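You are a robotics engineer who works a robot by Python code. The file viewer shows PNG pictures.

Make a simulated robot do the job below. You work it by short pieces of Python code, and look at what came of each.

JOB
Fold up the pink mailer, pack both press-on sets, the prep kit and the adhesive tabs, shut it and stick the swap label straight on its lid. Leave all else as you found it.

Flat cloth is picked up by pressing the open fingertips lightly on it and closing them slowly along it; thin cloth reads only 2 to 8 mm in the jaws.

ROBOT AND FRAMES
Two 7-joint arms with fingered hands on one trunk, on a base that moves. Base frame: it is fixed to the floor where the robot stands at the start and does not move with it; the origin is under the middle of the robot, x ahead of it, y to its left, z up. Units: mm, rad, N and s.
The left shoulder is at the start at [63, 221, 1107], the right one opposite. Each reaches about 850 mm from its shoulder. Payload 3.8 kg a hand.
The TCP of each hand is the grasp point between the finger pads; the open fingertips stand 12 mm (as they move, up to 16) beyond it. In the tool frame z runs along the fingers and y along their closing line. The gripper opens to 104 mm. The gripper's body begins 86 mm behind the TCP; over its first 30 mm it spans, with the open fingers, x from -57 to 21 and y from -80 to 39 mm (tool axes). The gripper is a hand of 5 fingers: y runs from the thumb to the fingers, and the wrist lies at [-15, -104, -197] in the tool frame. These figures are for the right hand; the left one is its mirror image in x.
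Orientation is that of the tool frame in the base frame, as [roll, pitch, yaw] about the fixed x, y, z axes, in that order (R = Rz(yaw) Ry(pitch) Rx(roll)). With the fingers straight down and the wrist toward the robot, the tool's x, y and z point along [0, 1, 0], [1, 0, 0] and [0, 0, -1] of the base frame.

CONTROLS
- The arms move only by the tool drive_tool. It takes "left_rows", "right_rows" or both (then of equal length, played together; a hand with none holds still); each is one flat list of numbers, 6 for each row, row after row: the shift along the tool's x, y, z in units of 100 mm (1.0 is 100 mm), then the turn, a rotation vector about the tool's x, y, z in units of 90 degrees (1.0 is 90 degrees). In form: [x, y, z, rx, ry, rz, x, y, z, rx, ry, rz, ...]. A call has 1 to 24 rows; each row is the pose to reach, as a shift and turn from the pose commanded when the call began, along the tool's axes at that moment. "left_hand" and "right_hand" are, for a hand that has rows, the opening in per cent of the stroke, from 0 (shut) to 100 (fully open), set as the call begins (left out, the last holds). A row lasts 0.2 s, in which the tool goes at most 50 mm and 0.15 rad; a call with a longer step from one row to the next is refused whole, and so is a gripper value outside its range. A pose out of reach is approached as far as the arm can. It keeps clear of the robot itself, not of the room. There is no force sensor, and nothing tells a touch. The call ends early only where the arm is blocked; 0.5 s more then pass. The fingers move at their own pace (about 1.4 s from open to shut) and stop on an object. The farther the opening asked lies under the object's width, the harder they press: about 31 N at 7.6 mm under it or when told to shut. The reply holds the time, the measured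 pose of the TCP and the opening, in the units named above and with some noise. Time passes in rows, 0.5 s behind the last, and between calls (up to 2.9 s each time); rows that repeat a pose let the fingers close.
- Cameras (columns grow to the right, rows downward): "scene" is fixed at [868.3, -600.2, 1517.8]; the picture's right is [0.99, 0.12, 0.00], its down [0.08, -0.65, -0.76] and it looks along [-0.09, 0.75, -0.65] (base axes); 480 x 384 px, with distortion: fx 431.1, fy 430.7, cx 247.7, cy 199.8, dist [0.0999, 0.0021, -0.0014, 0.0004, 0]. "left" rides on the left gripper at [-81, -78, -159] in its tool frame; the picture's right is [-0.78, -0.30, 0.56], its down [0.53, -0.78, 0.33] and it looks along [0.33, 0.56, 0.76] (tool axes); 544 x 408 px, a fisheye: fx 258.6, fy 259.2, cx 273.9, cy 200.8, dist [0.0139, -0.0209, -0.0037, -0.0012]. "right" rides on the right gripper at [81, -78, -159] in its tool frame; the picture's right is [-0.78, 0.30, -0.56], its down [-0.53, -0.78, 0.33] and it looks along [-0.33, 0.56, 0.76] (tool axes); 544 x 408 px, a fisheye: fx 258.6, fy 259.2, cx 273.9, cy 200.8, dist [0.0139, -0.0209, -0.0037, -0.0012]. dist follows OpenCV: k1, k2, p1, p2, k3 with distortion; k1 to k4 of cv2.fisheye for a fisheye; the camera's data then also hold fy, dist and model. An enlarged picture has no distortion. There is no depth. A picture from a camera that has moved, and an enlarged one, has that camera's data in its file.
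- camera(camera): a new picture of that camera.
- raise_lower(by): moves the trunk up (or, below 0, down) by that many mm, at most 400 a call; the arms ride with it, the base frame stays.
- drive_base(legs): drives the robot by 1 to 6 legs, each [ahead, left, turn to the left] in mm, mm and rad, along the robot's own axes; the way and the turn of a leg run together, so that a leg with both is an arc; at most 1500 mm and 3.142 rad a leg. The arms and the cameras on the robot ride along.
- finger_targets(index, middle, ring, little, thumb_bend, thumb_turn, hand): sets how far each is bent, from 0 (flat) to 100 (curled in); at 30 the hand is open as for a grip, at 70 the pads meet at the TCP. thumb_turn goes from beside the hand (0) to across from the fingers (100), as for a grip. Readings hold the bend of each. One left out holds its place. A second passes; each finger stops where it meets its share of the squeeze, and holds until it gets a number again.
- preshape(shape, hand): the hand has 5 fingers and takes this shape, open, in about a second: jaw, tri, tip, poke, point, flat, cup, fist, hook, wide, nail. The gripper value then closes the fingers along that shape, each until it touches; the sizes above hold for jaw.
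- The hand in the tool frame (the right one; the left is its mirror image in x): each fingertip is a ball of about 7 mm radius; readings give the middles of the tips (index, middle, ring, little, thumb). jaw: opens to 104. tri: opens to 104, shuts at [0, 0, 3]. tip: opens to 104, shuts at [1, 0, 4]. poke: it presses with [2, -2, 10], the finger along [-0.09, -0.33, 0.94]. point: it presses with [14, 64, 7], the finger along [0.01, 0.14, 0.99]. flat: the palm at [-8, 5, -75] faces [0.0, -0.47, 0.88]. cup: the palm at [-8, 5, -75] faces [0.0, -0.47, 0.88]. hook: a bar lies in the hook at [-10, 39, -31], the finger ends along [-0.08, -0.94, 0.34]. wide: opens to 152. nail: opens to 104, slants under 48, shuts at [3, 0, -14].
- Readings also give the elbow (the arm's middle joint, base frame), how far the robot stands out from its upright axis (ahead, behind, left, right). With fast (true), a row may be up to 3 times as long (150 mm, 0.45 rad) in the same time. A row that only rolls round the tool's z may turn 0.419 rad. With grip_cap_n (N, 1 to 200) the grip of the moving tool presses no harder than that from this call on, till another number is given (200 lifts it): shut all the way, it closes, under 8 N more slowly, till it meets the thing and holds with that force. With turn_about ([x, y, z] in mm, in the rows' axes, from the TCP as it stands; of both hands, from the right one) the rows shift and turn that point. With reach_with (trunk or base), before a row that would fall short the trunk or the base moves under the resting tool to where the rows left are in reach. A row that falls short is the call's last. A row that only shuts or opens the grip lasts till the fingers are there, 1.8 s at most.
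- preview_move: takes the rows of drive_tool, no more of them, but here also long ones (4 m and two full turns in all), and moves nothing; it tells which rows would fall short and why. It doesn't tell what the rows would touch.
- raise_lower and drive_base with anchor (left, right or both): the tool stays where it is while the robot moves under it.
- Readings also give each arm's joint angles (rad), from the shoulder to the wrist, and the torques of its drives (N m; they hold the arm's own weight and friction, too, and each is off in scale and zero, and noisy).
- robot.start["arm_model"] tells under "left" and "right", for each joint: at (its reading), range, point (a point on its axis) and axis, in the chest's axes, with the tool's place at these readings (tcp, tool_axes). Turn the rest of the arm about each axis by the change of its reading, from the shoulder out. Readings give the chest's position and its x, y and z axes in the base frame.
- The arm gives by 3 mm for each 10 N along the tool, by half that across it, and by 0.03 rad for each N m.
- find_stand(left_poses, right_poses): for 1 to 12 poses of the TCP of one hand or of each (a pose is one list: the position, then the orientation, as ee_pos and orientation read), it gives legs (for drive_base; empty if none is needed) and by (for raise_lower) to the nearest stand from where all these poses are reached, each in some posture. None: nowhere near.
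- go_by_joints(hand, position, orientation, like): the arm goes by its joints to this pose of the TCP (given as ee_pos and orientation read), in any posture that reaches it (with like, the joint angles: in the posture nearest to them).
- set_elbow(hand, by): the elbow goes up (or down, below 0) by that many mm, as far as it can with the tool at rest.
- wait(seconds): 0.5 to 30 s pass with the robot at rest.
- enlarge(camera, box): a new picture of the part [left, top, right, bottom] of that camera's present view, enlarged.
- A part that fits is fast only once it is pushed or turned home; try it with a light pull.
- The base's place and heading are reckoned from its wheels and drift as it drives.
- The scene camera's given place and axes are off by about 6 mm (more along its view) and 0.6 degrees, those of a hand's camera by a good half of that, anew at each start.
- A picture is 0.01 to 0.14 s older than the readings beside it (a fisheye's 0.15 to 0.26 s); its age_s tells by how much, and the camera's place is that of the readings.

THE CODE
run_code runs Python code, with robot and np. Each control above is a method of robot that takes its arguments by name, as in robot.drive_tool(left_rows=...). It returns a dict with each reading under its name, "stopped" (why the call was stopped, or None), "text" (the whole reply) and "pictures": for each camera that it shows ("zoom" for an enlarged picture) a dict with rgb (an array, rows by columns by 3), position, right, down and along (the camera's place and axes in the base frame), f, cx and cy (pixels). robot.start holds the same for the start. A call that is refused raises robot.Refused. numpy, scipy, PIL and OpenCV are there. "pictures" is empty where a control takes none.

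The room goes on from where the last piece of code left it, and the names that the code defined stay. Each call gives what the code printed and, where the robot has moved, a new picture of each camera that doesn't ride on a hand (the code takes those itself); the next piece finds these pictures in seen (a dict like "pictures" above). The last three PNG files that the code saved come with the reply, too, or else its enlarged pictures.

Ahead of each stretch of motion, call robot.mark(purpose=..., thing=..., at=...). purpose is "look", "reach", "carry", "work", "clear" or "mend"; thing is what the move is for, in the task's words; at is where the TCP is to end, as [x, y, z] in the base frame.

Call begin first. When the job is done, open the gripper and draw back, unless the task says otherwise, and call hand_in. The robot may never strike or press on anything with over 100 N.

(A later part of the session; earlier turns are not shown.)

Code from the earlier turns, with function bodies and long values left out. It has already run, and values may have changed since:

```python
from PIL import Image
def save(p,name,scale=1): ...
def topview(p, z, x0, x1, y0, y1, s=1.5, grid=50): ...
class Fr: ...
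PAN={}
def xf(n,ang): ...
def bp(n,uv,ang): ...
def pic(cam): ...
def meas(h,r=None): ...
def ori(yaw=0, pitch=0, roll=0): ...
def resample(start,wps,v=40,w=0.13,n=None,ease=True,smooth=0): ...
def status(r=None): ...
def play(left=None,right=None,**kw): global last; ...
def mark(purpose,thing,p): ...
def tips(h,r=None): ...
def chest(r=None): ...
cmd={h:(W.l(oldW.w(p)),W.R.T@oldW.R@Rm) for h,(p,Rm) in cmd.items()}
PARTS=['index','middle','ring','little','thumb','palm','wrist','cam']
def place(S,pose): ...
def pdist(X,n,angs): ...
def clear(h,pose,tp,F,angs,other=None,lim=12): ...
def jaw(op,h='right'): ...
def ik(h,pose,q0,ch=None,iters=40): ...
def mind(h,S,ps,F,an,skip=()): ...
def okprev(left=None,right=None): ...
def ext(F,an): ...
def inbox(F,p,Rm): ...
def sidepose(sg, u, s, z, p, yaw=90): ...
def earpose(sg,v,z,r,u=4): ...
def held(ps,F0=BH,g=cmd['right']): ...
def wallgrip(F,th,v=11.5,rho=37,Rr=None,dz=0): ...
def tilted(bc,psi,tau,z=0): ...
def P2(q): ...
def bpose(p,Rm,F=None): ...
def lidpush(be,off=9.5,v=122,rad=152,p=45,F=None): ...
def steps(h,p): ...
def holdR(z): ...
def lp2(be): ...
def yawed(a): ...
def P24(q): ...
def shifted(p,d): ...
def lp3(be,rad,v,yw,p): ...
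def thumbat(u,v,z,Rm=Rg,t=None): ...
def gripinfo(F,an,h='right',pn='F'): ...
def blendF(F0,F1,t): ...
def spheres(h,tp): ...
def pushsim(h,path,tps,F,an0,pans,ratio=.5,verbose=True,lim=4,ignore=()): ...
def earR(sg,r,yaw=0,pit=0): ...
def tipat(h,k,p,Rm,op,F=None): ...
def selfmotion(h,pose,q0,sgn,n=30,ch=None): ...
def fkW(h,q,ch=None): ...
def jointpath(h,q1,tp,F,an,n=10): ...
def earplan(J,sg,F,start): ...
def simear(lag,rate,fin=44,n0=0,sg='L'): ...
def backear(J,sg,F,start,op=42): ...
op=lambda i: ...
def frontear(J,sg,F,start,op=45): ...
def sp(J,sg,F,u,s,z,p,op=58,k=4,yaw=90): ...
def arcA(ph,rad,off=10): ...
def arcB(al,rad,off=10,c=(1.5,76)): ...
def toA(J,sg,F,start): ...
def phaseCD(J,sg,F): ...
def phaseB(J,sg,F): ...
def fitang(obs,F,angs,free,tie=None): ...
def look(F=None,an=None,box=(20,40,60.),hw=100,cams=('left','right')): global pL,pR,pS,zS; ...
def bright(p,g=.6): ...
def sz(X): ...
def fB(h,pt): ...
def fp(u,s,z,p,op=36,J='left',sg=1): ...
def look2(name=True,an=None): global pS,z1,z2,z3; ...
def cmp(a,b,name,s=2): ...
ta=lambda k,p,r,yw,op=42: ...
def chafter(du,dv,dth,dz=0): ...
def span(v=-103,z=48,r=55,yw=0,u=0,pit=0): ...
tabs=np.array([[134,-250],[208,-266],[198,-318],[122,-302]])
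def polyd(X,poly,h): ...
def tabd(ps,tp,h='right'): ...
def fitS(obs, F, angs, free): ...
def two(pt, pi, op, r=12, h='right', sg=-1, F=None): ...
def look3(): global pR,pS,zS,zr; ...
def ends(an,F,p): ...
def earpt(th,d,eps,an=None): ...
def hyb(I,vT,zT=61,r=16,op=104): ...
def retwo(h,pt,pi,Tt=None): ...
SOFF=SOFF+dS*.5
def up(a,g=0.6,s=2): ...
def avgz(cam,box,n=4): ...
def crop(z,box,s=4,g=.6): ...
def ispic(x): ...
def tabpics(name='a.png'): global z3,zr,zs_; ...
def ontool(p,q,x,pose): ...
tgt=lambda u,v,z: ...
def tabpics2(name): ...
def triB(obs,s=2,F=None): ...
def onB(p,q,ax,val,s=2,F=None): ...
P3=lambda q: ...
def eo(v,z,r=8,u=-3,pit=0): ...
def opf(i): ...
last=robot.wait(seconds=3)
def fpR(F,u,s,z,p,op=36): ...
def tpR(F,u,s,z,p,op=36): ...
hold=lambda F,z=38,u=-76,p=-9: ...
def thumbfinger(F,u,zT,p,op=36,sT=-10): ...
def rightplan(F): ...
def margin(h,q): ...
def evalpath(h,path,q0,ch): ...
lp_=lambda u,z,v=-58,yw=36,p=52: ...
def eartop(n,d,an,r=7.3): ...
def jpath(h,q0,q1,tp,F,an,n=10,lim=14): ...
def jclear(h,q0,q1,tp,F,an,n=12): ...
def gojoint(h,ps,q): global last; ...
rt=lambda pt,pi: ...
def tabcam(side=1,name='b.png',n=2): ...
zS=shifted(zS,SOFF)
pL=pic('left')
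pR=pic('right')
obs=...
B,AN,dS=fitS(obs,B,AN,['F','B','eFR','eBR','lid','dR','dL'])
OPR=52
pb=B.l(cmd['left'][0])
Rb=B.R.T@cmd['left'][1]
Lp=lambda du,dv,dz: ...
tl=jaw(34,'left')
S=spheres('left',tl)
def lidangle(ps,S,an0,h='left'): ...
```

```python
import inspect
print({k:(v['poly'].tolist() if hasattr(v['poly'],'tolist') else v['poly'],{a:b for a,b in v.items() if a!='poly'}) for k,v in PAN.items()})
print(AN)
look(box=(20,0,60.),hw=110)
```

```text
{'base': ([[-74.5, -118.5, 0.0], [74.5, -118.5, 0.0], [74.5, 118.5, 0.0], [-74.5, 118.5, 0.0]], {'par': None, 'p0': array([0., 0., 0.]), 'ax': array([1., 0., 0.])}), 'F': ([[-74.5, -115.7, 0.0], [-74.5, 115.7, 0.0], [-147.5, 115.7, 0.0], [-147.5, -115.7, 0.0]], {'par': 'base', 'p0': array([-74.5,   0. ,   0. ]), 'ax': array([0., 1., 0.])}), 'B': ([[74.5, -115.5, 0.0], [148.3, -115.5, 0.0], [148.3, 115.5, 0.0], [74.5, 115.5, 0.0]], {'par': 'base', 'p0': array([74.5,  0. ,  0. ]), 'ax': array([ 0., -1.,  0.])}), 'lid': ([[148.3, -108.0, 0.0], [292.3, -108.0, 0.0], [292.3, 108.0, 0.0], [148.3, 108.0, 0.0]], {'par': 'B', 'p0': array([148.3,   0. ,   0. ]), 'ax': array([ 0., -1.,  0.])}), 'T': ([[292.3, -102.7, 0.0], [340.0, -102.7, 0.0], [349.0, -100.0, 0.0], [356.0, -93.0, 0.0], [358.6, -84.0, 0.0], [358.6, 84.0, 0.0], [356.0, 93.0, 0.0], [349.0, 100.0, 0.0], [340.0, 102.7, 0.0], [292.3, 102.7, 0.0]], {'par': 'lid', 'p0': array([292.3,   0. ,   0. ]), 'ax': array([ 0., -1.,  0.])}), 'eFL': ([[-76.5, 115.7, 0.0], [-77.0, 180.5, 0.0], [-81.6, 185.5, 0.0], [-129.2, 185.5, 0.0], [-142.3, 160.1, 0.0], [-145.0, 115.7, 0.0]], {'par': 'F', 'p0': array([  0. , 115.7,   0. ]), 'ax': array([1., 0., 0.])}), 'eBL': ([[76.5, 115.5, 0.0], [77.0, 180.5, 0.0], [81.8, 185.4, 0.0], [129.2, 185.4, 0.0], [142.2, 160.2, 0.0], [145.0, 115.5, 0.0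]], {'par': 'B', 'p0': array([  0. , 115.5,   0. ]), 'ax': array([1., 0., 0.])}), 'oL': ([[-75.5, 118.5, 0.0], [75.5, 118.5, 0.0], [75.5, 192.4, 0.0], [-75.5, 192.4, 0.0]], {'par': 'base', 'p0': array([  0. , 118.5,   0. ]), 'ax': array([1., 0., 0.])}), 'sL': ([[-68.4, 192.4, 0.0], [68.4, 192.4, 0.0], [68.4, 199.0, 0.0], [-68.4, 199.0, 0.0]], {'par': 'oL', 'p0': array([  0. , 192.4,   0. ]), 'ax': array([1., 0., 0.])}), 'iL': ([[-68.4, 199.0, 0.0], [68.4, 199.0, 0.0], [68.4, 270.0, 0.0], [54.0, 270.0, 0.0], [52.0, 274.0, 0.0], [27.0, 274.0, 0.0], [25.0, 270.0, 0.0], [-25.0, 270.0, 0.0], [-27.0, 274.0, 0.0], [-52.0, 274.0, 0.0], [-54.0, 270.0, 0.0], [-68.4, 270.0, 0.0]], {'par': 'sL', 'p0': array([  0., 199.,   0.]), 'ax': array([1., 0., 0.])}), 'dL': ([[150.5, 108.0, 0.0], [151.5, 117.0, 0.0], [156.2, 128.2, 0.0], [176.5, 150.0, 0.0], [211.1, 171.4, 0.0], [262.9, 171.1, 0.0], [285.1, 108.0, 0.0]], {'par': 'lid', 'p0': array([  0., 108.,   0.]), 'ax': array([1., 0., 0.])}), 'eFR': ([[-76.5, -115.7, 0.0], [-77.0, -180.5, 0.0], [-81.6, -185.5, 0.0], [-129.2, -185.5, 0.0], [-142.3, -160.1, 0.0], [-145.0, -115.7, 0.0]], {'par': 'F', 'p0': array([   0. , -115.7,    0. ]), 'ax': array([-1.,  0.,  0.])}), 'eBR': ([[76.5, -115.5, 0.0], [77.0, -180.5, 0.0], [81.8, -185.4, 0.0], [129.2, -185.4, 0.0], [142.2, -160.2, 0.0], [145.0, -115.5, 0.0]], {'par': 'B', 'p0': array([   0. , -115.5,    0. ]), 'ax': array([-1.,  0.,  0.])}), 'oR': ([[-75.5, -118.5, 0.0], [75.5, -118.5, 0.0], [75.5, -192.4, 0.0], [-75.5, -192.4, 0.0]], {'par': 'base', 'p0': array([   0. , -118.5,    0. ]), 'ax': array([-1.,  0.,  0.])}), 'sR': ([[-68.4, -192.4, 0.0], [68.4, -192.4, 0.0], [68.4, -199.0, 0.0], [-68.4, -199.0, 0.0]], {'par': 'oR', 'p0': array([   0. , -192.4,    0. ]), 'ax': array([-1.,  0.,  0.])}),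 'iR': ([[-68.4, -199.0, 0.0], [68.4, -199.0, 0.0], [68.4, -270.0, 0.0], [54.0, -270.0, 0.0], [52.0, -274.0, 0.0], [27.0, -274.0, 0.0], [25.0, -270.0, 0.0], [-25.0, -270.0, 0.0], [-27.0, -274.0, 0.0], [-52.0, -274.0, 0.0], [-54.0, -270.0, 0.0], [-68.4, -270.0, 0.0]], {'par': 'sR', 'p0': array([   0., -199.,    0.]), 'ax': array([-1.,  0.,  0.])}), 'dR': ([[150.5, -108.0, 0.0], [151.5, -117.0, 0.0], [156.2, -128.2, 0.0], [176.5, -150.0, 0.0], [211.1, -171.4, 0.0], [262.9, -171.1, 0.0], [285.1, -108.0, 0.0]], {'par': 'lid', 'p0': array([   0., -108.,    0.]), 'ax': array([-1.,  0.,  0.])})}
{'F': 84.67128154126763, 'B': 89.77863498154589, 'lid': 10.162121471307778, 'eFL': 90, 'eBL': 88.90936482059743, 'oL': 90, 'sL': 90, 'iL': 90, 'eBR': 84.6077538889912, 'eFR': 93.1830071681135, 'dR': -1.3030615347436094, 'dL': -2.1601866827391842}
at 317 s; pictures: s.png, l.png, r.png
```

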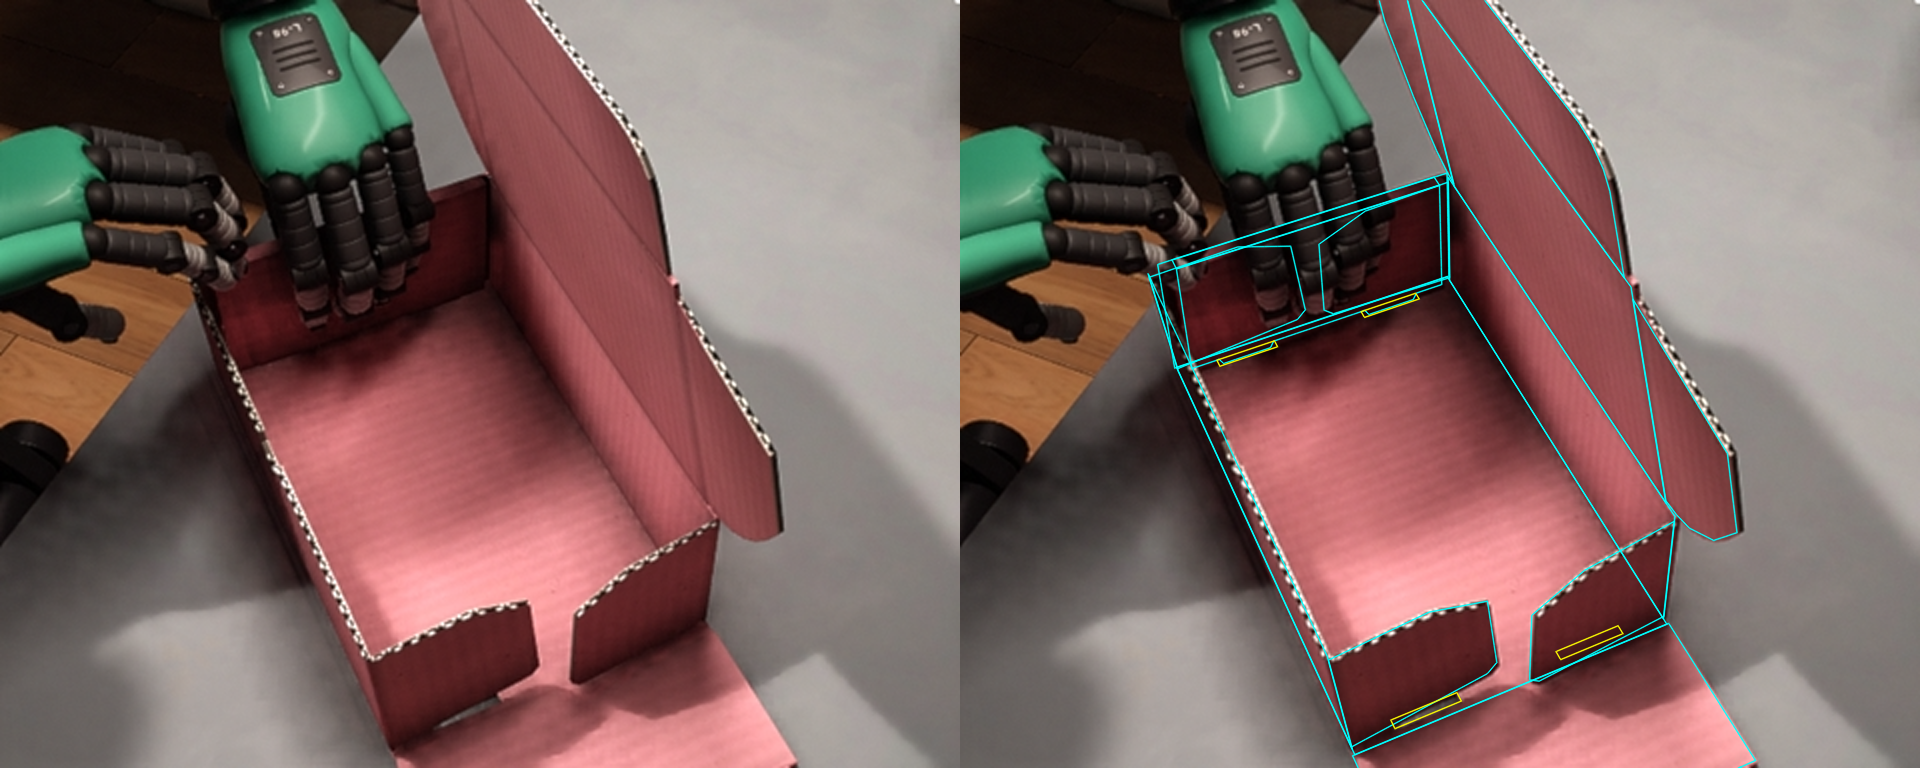

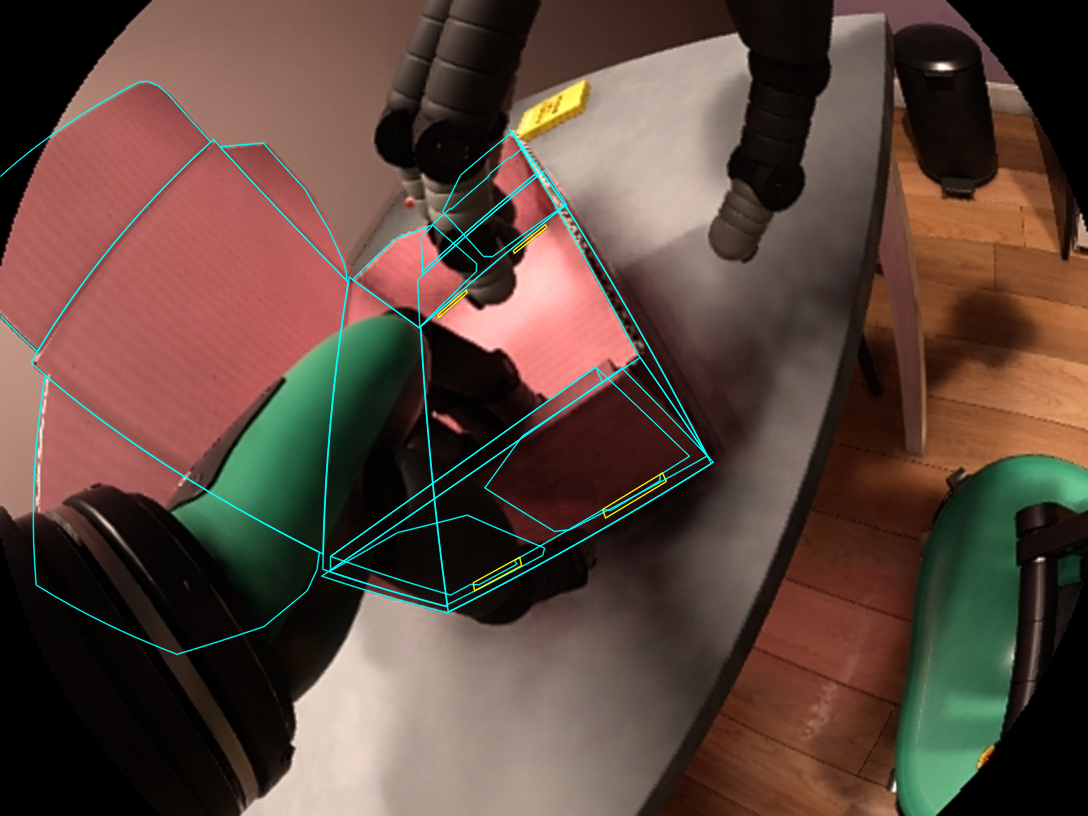

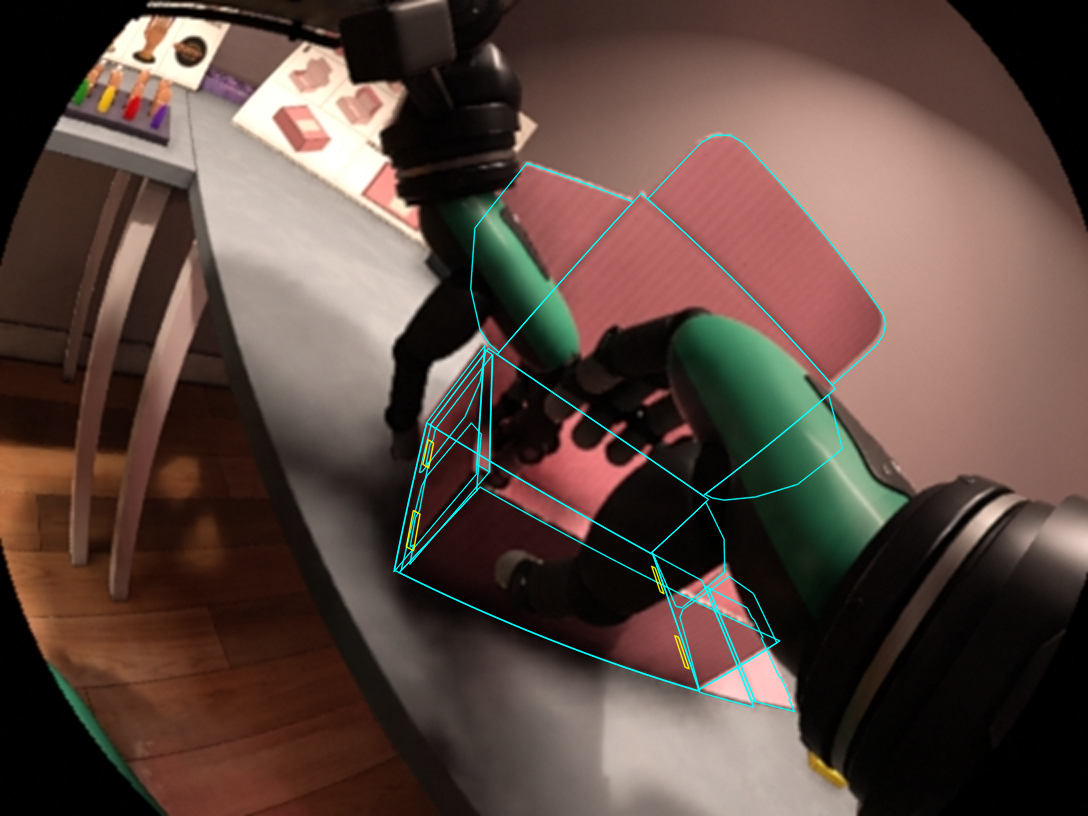

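```python
status()
print(pb,B.l(cmd['left'][0]))
Sl=spheres('left',jaw(34,'left'))
for d in [(0,0,0),(0,0,20),(0,0,45),(3,-5,60),(15,-25,66),(30,-25,66),(45,-25,66),(56,-25,66)]:
    ps=Lp(*d)
    print(d,clear('left',ps,jaw(34,'left'),B,AN,other=('right',tgt(-60,113,81.5),jaw(OPR,'right')),lim=6),'|',lidangle(ps,Sl,AN))
print(B.l(tips('right')).round(1)); print(B.l(tips('left')).round(1))
print(clear('right',tgt(-60,113,81.5),jaw(OPR,'right'),B,AN,lim=8))
import linecache
ks=sorted([k for k in linecache.cache if k.startswith('code') or 'code' in k[:6]],key=lambda s:int(''.join(c for c in s if c.isdigit()) or 0))
print(ks[-12:])
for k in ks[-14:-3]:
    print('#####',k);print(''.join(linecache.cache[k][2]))
```

```text
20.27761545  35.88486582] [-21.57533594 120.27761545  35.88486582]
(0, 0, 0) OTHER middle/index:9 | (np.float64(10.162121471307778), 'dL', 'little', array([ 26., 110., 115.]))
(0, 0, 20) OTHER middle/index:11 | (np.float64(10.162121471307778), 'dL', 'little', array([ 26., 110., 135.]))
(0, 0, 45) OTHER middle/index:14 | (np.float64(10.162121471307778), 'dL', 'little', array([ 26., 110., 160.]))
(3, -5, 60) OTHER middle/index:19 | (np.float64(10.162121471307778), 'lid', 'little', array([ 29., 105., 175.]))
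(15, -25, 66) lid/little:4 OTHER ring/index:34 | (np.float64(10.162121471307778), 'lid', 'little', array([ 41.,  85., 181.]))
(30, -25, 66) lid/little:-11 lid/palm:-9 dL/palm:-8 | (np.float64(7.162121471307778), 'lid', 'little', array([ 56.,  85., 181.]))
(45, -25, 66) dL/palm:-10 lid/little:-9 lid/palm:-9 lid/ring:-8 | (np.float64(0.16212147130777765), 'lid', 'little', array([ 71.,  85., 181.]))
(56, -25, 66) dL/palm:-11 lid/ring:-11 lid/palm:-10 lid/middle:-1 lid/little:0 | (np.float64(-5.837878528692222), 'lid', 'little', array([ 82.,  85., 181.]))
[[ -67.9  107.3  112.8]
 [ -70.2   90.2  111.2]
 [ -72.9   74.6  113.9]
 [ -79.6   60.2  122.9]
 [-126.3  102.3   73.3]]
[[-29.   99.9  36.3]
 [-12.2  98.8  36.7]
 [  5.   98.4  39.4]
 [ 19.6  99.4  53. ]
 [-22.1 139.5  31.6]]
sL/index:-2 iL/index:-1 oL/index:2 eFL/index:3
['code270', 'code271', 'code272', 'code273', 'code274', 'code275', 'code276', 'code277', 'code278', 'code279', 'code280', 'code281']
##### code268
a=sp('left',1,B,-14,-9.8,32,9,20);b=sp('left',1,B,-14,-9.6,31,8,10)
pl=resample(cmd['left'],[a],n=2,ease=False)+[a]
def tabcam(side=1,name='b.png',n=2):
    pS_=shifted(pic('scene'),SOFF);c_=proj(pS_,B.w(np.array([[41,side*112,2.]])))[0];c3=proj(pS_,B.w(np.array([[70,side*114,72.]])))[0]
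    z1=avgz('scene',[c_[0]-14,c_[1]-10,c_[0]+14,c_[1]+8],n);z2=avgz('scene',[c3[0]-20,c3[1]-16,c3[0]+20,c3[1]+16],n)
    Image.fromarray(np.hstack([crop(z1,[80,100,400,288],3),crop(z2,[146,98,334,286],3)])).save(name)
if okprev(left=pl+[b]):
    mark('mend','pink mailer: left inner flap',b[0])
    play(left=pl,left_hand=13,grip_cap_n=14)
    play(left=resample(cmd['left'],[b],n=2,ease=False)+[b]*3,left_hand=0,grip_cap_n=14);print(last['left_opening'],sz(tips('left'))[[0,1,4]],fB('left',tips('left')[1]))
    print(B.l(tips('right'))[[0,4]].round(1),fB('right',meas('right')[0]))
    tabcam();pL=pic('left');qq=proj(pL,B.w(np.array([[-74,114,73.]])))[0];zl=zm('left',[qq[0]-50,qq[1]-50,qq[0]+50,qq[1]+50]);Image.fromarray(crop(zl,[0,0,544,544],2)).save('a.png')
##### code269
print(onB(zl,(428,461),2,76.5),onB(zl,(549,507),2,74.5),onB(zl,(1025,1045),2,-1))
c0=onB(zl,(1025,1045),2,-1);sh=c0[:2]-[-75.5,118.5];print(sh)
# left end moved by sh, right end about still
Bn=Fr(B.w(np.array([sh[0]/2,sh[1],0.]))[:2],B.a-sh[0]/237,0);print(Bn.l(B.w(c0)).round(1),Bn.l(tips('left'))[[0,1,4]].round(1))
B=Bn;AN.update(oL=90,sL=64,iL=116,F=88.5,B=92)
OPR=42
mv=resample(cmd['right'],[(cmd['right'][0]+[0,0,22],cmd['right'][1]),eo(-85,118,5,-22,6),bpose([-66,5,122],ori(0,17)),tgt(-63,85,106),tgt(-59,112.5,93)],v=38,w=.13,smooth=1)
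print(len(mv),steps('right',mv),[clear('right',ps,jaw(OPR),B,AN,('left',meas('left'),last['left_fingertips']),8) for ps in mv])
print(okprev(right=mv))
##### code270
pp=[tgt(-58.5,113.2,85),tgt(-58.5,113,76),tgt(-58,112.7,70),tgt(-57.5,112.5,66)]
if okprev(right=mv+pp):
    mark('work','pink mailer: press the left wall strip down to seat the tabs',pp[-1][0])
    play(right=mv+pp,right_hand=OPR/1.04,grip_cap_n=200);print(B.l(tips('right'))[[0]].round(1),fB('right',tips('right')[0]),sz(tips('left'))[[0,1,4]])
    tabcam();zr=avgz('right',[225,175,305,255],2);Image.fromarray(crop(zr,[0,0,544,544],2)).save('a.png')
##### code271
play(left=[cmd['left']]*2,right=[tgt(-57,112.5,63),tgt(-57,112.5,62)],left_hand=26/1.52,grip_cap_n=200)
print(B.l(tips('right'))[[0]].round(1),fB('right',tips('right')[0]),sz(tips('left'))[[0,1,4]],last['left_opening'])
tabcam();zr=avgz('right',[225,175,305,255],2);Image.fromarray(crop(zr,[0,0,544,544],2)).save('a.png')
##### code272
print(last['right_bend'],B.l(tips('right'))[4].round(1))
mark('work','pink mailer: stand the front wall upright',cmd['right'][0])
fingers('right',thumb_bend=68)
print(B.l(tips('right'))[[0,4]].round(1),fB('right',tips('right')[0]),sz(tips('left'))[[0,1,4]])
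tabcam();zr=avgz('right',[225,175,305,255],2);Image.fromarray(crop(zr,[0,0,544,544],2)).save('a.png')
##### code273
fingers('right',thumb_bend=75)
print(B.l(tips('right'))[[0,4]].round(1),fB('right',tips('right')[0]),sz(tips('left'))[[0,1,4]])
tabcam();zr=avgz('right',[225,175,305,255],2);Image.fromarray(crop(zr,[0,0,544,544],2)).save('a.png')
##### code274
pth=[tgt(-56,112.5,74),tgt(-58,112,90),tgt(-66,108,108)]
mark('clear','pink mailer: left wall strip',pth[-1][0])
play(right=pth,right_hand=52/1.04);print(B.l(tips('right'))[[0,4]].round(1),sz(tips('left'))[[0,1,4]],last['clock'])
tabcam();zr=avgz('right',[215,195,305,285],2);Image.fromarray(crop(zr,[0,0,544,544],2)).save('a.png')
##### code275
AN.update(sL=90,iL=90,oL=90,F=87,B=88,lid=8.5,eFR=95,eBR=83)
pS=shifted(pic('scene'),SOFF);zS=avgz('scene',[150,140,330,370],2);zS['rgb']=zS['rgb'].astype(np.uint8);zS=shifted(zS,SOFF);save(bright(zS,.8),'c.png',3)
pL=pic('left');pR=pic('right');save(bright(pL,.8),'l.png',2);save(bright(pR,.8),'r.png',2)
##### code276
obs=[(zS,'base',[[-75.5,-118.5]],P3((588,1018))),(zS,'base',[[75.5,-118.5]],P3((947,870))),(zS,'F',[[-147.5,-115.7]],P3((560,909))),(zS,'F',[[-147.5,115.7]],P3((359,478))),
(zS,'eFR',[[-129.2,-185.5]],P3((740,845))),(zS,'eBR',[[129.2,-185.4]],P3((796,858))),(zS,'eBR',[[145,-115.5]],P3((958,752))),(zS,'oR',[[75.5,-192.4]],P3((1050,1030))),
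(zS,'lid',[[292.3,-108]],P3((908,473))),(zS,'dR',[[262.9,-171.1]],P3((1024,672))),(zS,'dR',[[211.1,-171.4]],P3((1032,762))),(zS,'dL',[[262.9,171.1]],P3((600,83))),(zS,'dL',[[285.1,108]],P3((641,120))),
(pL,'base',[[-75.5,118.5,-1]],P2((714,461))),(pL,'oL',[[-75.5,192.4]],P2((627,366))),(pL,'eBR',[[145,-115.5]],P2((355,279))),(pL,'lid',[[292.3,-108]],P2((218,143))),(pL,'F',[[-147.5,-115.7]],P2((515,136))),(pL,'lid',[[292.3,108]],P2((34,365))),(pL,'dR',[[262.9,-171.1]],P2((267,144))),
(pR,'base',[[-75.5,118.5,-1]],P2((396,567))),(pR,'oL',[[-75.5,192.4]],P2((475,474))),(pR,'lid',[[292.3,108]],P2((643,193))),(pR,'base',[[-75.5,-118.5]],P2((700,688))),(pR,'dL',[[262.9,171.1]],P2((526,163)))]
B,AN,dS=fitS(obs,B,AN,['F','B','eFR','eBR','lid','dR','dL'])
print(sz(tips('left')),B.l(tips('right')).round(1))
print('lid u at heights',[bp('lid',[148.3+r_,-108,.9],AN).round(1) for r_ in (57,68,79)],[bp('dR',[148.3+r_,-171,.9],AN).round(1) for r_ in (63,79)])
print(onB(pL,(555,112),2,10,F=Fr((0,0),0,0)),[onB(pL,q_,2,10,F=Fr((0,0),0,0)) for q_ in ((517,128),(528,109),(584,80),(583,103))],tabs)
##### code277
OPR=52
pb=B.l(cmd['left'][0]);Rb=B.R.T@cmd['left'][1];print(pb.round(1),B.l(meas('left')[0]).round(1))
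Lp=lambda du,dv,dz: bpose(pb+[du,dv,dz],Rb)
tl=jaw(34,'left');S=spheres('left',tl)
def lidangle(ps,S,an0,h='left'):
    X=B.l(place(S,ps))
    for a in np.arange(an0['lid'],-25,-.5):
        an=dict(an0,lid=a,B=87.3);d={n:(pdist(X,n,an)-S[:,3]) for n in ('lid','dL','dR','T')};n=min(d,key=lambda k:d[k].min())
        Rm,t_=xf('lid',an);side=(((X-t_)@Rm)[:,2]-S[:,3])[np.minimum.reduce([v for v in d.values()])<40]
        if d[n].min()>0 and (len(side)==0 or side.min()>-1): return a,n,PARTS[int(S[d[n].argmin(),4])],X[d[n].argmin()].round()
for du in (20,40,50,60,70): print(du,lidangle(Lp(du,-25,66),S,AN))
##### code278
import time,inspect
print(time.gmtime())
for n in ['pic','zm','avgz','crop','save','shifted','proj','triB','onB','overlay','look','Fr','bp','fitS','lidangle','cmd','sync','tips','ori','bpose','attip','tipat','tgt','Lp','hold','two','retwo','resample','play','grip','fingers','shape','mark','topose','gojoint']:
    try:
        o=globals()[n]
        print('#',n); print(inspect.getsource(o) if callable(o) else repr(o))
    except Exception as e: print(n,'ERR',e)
at 317 s; pictures: none, as the robot has not moved
```

```python
pr=[tgt(-63,111,98),tgt(-61,113,85),tgt(-60,113,77),tgt(-60,113,72),tgt(-60,113,71.5)]
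pl=[Lp(0,0,6),Lp(0,0,20),Lp(0,0,38),Lp(1,-2,54),Lp(5,-12,64),Lp(12,-22,66),Lp(20,-25,66),Lp(29,-25,66),Lp(38,-25,66),Lp(46,-25,66),Lp(52,-25,66),Lp(56,-25,66)]
print(steps('left',pl),steps('right',pr))
if okprev(left=pl,right=pr):
    mark('work','pink mailer: hold the left wall and ease the lid back',pl[-1][0])
    play(left=pl,right=pr,left_hand=32/1.52)
    print(B.l(tips('right'))[[0]].round(1),fB('right',tips('right')[0]),last['clock'])
    look(box=(20,0,90.),hw=120,cams=('right',))
```

```text
(np.float64(18.0), np.float64(0.0)) (np.float64(15.1), np.float64(0.015))
[[-57.8 113.1  78.4]] [-10.6  -1.   -7.2] 320.1
at 320 s; pictures: scene, s.png, r.png
```

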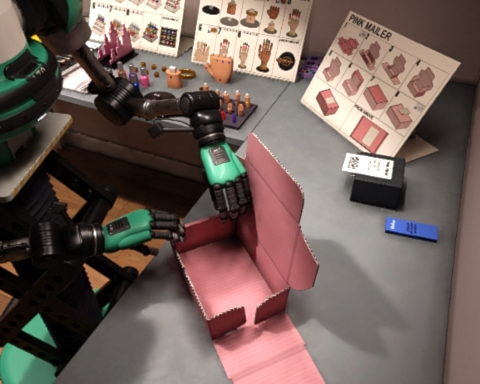

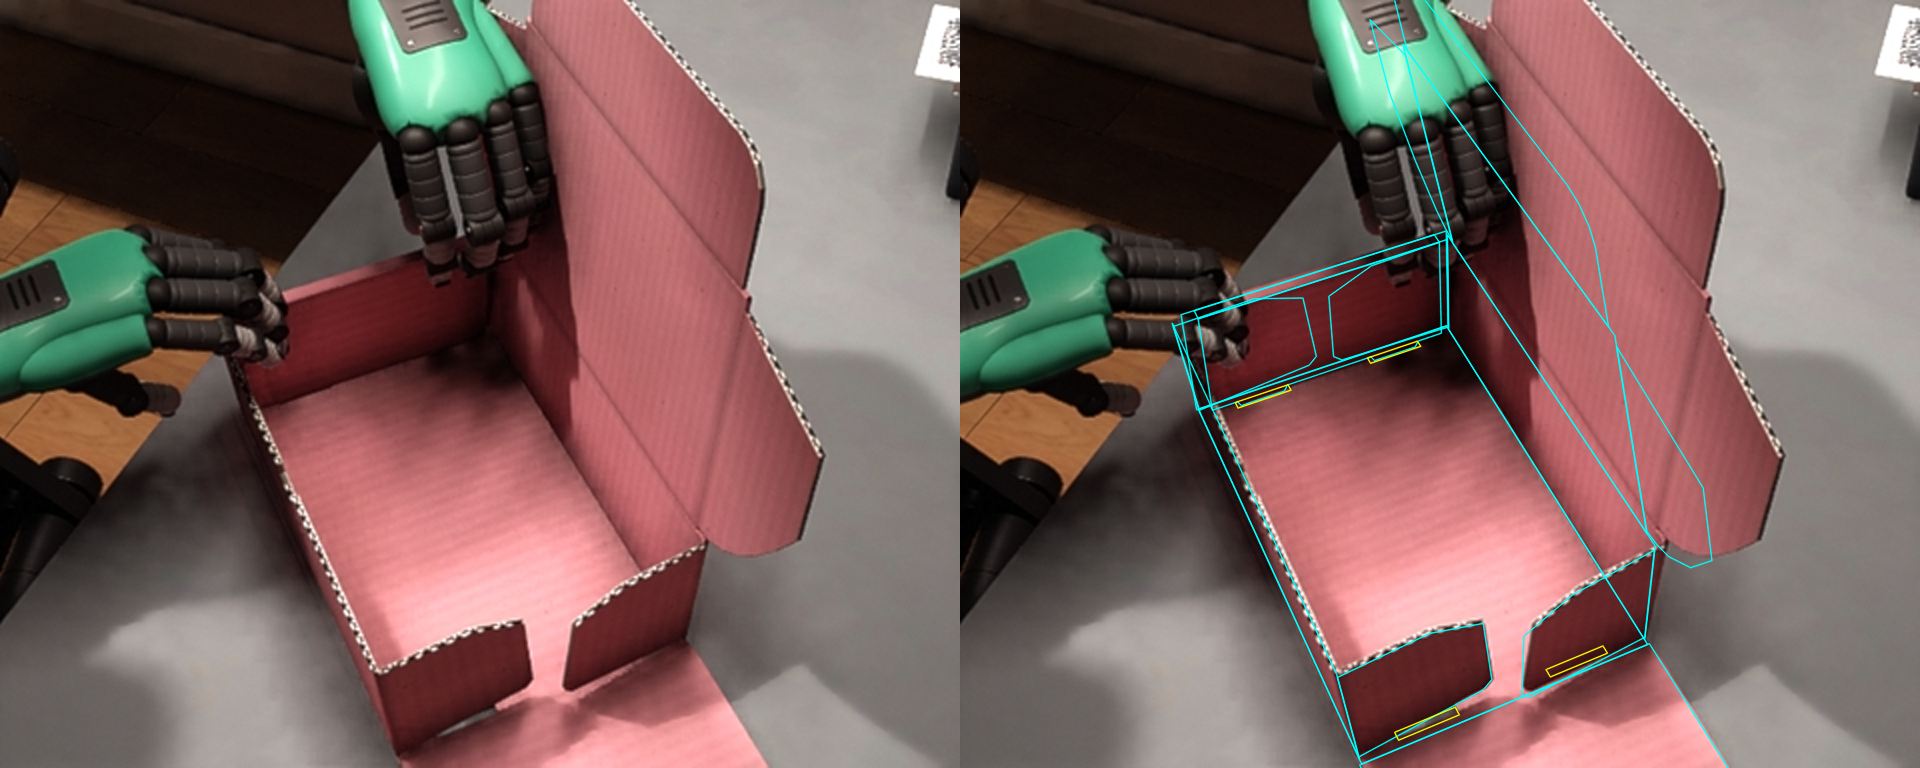

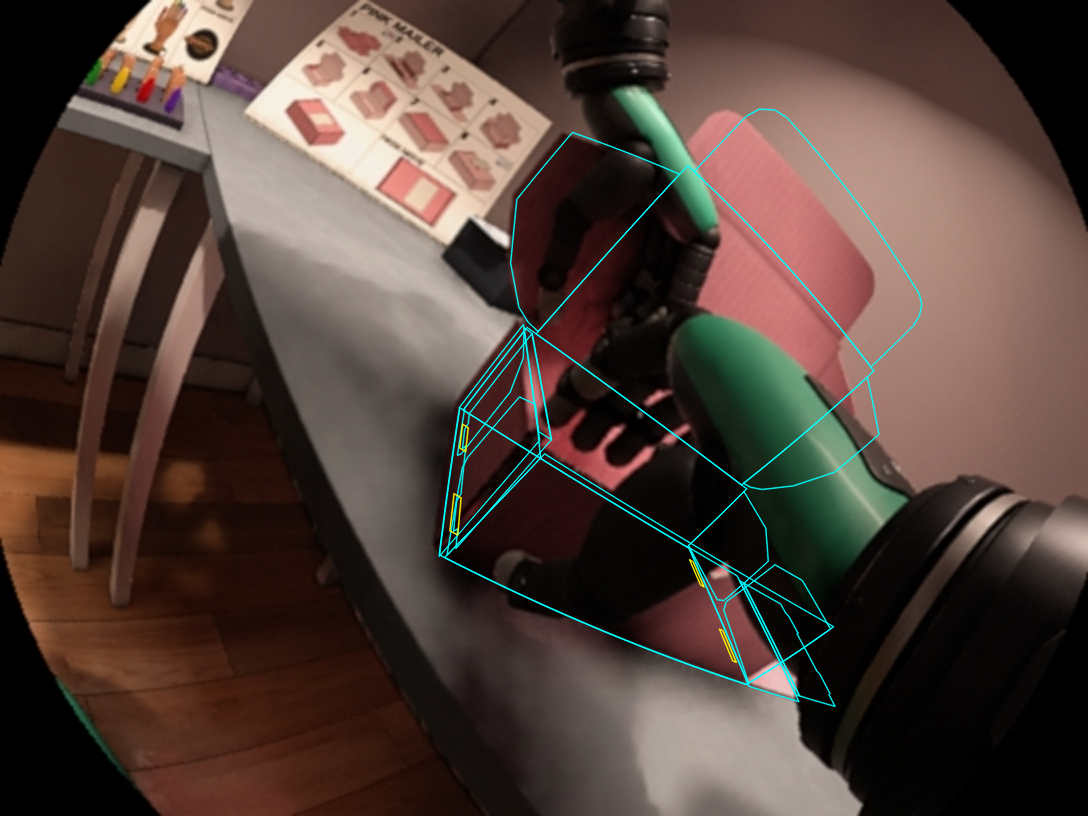

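```python
F2=Fr((0,30),np.radians(-40),0)
print(F2.o,np.degrees(F2.a))
ch=chest()
qL=np.array(last['left_joint angles']);qR=np.array(last['right_joint angles']);print(qL,qR)
print([j['range'] for j in robot.start['arm_model']['left']['joints']] if 'joints' in robot.start['arm_model']['left'] else robot.start['arm_model']['left'])
```

```text
[ 0 30  0] -40.0
[ 0.318  0.237 -0.564  1.93  -2.492  1.248  2.787] [-0.703  0.49  -0.236  2.304  0.483 -0.175 -0.316]
{'at': [0.66445, 0.30142, -0.11694, 2.10906, 0.28903, -1.88583, 0.26372], 'range': [[-1.15192, 2.96706], [-0.40143, 2.56563], [-2.56563, 2.56563], [0.03491, 2.51327], [-2.86234, 2.86234], [-2.00713, 2.00713], [-3.00197, 3.00197]], 'point': [[39.7, 152.1, 0.2], [39.7, 221.1, 0.2], [91.3, 247.1, -65.6], [235.4, 304.5, -202.0], [303.2, 284.3, -119.0], [389.7, 229.0, 79.0], [430.4, 229.0, 42.0]], 'axis': [[0.0, -1.0, 0.0], [0.7871, 0.0, 0.6168], [-0.589, -0.2969, 0.7516], [0.09, -0.9484, -0.3041], [-0.3877, 0.2479, -0.8878], [-0.1753, -0.9654, -0.193], [-0.7403, 0.0, 0.6723]], 'slides': [False, False, False, False, False, False, False], 'tcp': [529.1, 214.0, -95.3], 'tool_axes': [[-0.0001, 1.0, 0.0], [0.9824, 0.0001, 0.1866], [0.1866, 0.0, -0.9824]]}
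at 320 s; pictures: none, as the robot has not moved
```

```python
F1=Fr(B.o[:2]+np.array([-8,45]),B.a-np.radians(12),0)
def carrypath(B,F1,F2,n1=4,n2=14):
    return [blendF(B,F1,t) for t in np.linspace(0,1,n1+1)[1:]]+[blendF(F1,F2,t) for t in np.linspace(0,1,n2+1)[1:]]
go=resample(cmd['left'],[Lp(5,-30,76),hold(B,z=118,u=-66),hold(B,z=90),hold(B)],v=30,w=.13)
cp_=[hold(G) for G in carrypath(B,F1,F2)]
m,w,Q=evalpath('left',go+cp_,qL,ch);print('flipped',m,w);print(Q[::3].round(2))
for seed in ([0.3,.3,-.4,1.8,.4,-1.4,-.4],[0.3,.5,.2,1.8,.8,-1.2,.4]):
    m,w,Q=evalpath('left',[hold(B,z=118),hold(B,z=90),hold(B)]+cp_,seed,ch);print('normal',m,w);print(Q[::3].round(2))
```

```text
flipped 0.0 706.6335597671791
[[ 0.23  0.07 -0.48  1.95 -2.62  1.36  2.69]
 [ 0.17  0.04 -0.62  2.05 -2.86  1.38  3.  ]
 [ 0.03 -0.14 -0.66  2.11 -2.86  1.43  3.  ]
 [-0.19 -0.3  -0.73  2.26 -2.86  1.43  3.  ]
 [-0.63 -0.4  -0.92  2.48 -2.86  1.32  3.  ]
 [-1.15 -0.4  -1.29  2.51 -2.86  1.08  3.  ]
 [-1.15 -0.4  -1.15  2.51 -2.86  0.91  3.  ]
 [-1.13 -0.4  -0.93  2.51 -2.86  1.18  3.  ]
 [-0.51 -0.4  -0.62  2.32 -2.86  1.29  3.  ]
 [-0.16 -0.21 -0.53  2.14 -2.86  1.43  3.  ]
 [ 0.06 -0.02 -0.52  1.98 -2.86  1.47  3.  ]
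 [ 0.22  0.11 -0.52  1.87 -2.86  1.46  3.  ]
 [ 0.34  0.17 -0.51  1.75 -2.66  1.46  2.76]]
normal 0.0 1.9970330211020961
[[ 0.4  -0.36 -0.93  1.59 -0.46 -2.01  1.31]
 [ 0.35 -0.22 -0.98  1.54 -0.37 -1.83  1.38]
 [ 0.31 -0.05 -0.94  1.74 -0.3  -1.78  1.19]
 [ 0.3   0.1  -0.9   1.87 -0.15 -1.66  0.94]
 [ 0.33  0.24 -0.86  1.92  0.06 -1.54  0.69]
 [ 0.4   0.35 -0.83  1.91  0.31 -1.41  0.41]
 [ 0.48  0.42 -0.82  1.83  0.56 -1.32  0.1 ]]
normal 0.0 3.5235893449440163
[[ 0.4  -0.36 -0.94  1.59 -0.45 -2.01  1.32]
 [ 0.35 -0.21 -0.98  1.54 -0.37 -1.83  1.38]
 [ 0.31 -0.05 -0.94  1.74 -0.29 -1.78  1.2 ]
 [ 0.31  0.1  -0.9   1.87 -0.14 -1.66  0.94]
 [ 0.34  0.24 -0.86  1.92  0.07 -1.54  0.69]
 [ 0.4   0.35 -0.83  1.91  0.31 -1.41  0.42]
 [ 0.49  0.42 -0.82  1.83  0.56 -1.32  0.1 ]]
at 320 s; pictures: none, as the robot has not moved
```

```python
ANp=dict(AN,lid=2,B=88.5)
tl=jaw(40,'left')
def qof(h,path,q0):
    return evalpath(h,path,q0,ch)
for ret in (Lp(5,-28,76),Lp(-30,10,100),Lp(-60,40,100)):
    q0=qof('left',resample(cmd['left'],[ret],v=20),qL)[2][-1]
    for tg in (hold(B,z=112,u=-70,p=5),hold(B,z=125,u=-80,p=12)):
        q1,e,ea,_=ik('left',tg,[0.35,-.2,-.95,1.6,-.4,-1.8,1.3],ch,60)
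        print('q0',q0.round(2),'q1',q1.round(2),round(e,1))
        S=spheres('left',tl);o=[]
        for t in np.linspace(0,1,11):
            ps,pts=fkW('left',q0+(q1-q0)*t);d=mind('left',S,ps,B,ANp);k=min(d,key=d.get);o.append('%s %s:%d'%(B.l(ps[0]).round().astype(int),k,d[k]))
        print(' | '.join(o))
```

```text
q0 [ 0.17  0.04 -0.53  2.03 -2.71  1.38  2.74] q1 [ 0.32 -0.37 -1.03  1.56 -0.74 -1.93  1.31] 0.0
[-17  92 112] sL:20 | [-48  18 168] T:63 | [-66 -32 239] T:73 | [-64 -58 307] T:83 | [-39 -66 354] T:90 | [ -3 -64 368] T:86 | [ 32 -57 346] T:58 | [ 48 -47 294] T:3 | [ 36 -30 225] T:0 | [ -6   0 158] lid:35 | [-70  45 112] F:28
q0 [ 0.17  0.04 -0.53  2.03 -2.71  1.38  2.74] q1 [ 0.27 -0.4  -1.08  1.54 -0.92 -1.92  1.3 ] 0.0
[-17  92 112] sL:20 | [-49  18 165] T:65 | [-70 -33 232] T:78 | [-72 -61 297] T:90 | [-53 -70 345] T:102 | [-21 -69 362] T:100 | [ 10 -61 345] T:65 | [ 25 -49 299] T:16 | [ 16 -30 236] T:20 | [-21   1 172] lid:54 | [-80  45 125] F:40
q0 [ 0.04  0.06 -0.54  2.25 -2.76  1.48  2.77] q1 [ 0.32 -0.37 -1.03  1.56 -0.74 -1.93  1.31] 0.0
[-52 130 136] sL:52 | [-80  53 191] F:92 | [-97   0 262] T:109 | [-92 -28 330] T:113 | [-64 -40 378] T:114 | [-22 -42 392] T:108 | [ 18 -42 367] T:79 | [ 39 -38 310] T:15 | [ 31 -27 235] T:4 | [ -9   0 163] lid:37 | [-70  45 112] F:28
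q0 [ 0.04  0.06 -0.54  2.25 -2.76  1.48  2.77] q1 [ 0.27 -0.4  -1.08  1.54 -0.92 -1.92  1.3 ] 0.0
[-52 130 136] sL:52 | [-81  52 188] F:90 | [-100   -1  256] T:113 | [-98 -32 322] T:118 | [-76 -44 370] T:123 | [-39 -47 386] T:121 | [ -3 -46 366] T:87 | [ 18 -40 315] T:31 | [ 12 -26 246] T:24 | [-23   1 176] T:56 | [-80  45 125] F:40
q0 [-0.1   0.1  -0.56  2.39 -2.81  1.48  2.76] q1 [ 0.32 -0.37 -1.03  1.56 -0.74 -1.93  1.31] 0.0
[-82 160 136] sL:53 | [-105   80  191] F:94 | [-117   25  262] T:133 | [-108   -6  330] T:135 | [-76 -19 378] T:130 | [-31 -25 391] T:116 | [ 11 -28 365] T:78 | [ 33 -28 308] T:13 | [ 26 -20 233] T:8 | [-11   3 162] lid:40 | [-70  45 112] F:28
q0 [-0.1   0.1  -0.56  2.39 -2.81  1.48  2.76] q1 [ 0.27 -0.4  -1.08  1.54 -0.92 -1.92  1.3 ] 0.0
[-82 160 136] sL:53 | [-106   80  188] F:91 | [-120   23  256] T:136 | [-114   -9  322] T:140 | [-87 -24 370] T:138 | [-47 -29 385] T:128 | [ -9 -31 365] T:88 | [ 13 -29 314] T:33 | [  8 -20 244] T:28 | [-25   4 176] T:58 | [-80  45 125] F:40
at 320 s; pictures: none, as the robot has not moved
```

```python
holdR=lambda F,z=38,u=-76,p=-9,v=-20: bpose([u,v,z],ori(0,p),F)
for v in (20,-20,-55):
  for F2_ in (Fr((0,30),np.radians(-40),0),Fr((-5,10),np.radians(-36),0)):
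    go=resample(cmd['right'],[tgt(-64,108,100),holdR(B,100,-80,8,v),holdR(B,v=v)],v=30,w=.13)
    cp_=[holdR(G,v=v) for G in carrypath(B,F1,F2_)]
    out=[holdR(F2_,z,v=v,p=p_) for z,p_ in ((60,-9),(90,0),(110,10))]
    m,w,Q=evalpath('right',go+cp_+out,qR,ch);print(v,F2_.o,'m',round(m,2),'w',round(w,1));print(Q[[len(go)-1,len(go)+8,-4,-1]].round(2))
```

```text
20 [ 0 30  0] m 0.03 w 0.0
[[-0.02  0.52 -0.31  2.14  0.49 -1.38 -0.01]
 [ 0.05  0.12 -0.59  2.05 -0.23 -1.61  0.69]
 [ 0.24 -0.27 -0.61  1.59 -0.63 -1.86  1.42]
 [ 0.27 -0.33 -0.76  1.61 -0.99 -1.98  1.36]]
20 [-5 10  0] m 0.07 w 0.0
[[-0.02  0.52 -0.31  2.14  0.49 -1.38 -0.01]
 [ 0.03  0.15 -0.58  2.08 -0.2  -1.6   0.67]
 [ 0.14 -0.24 -0.59  1.72 -0.66 -1.83  1.3 ]
 [ 0.15 -0.28 -0.76  1.76 -1.04 -1.91  1.26]]
-20 [ 0 30  0] m 0.06 w 0.0
[[ 0.04  0.65 -0.3   2.07  0.64 -1.3  -0.01]
 [ 0.04  0.28 -0.57  2.13 -0.1  -1.6   0.74]
 [ 0.09 -0.25 -0.6   1.77 -0.71 -1.86  1.35]
 [ 0.09 -0.32 -0.76  1.78 -1.12 -1.93  1.28]]
-20 [-5 10  0] m 0.09 w 0.0
[[ 0.04  0.65 -0.3   2.07  0.64 -1.3  -0.01]
 [ 0.03  0.32 -0.55  2.15 -0.07 -1.58  0.72]
 [ 0.01 -0.2  -0.58  1.88 -0.71 -1.83  1.24]
 [-0.   -0.26 -0.76  1.92 -1.13 -1.87  1.19]]
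-55 [ 0 30  0] m 0.09 w 0.0
[[ 0.1   0.75 -0.31  2.    0.75 -1.24 -0.03]
 [ 0.03  0.43 -0.53  2.18  0.02 -1.57  0.78]
 [-0.03 -0.22 -0.6   1.9  -0.75 -1.86  1.31]
 [-0.05 -0.3  -0.77  1.92 -1.2  -1.9   1.24]]
-55 [-5 10  0] m 0.1 w 0.0
[[ 0.1   0.75 -0.31  2.    0.75 -1.24 -0.03]
 [ 0.01  0.47 -0.51  2.2   0.05 -1.55  0.76]
 [-0.09 -0.14 -0.59  2.01 -0.71 -1.83  1.23]
 [-0.13 -0.22 -0.76  2.06 -1.18 -1.84  1.16]]
at 320 s; pictures: none, as the robot has not moved
```

```python
pS=shifted(pic('scene'),SOFF);pR=pic('right');pL=pic('left')
save(bright(pL,.8),'l.png',2)
im=topview(pS,8,-200,460,-400,420,s=1.5);Image.fromarray(im).save('t.png')
```

```text
at 320 s; pictures: l.png, t.png
```

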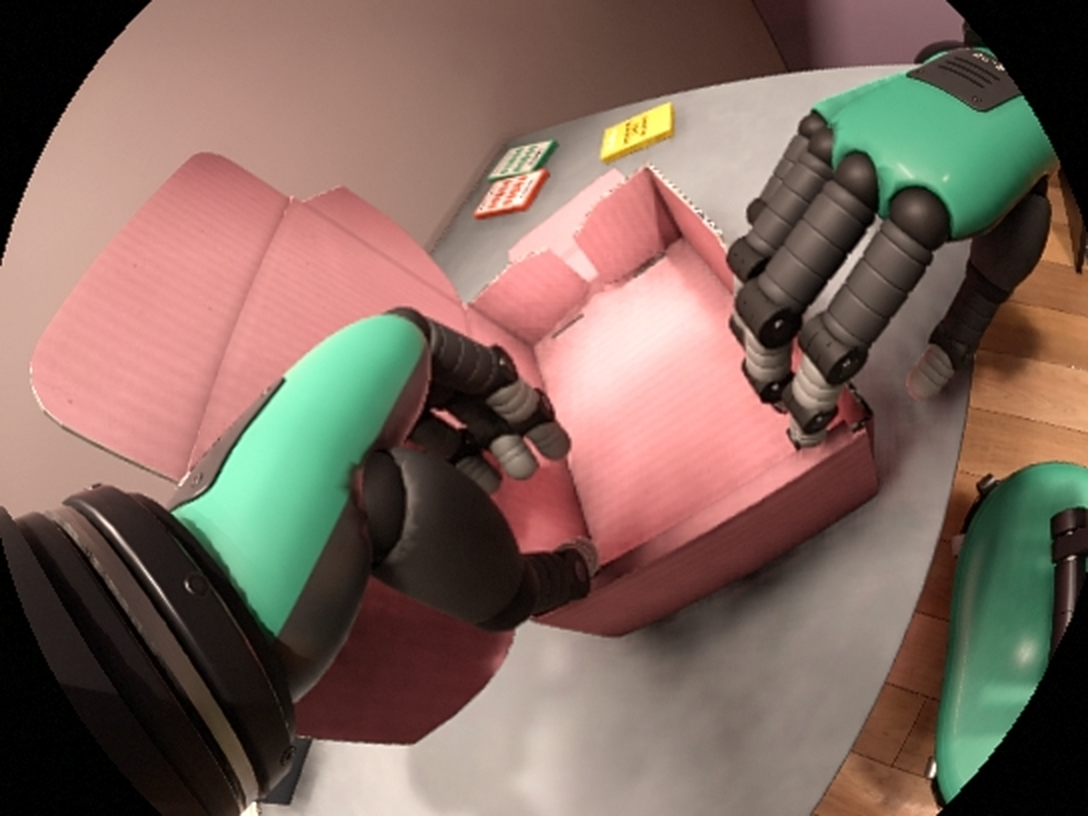

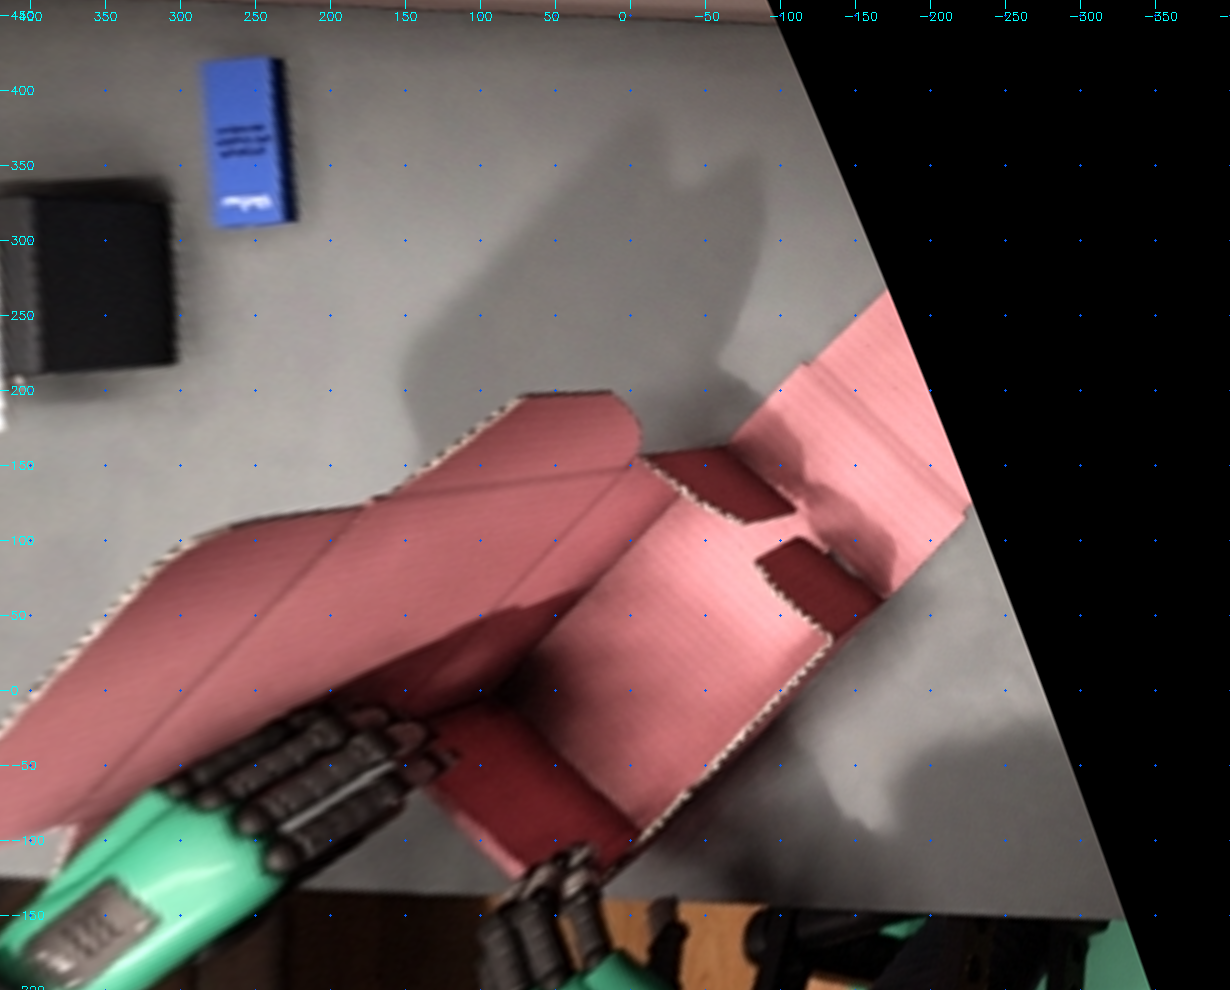

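```python
zl=avgz('left',[225,30,355,160],3);zl['rgb']=zl['rgb'].astype(np.uint8);save(zl,'a.png',2);print(zl['rgb'].shape)
im=topview(zl,10,60,460,-420,-140,s=2.5);Image.fromarray(im).save('t.png')
```

```text
(544, 544, 3)
at 320 s; pictures: a.png, t.png
```

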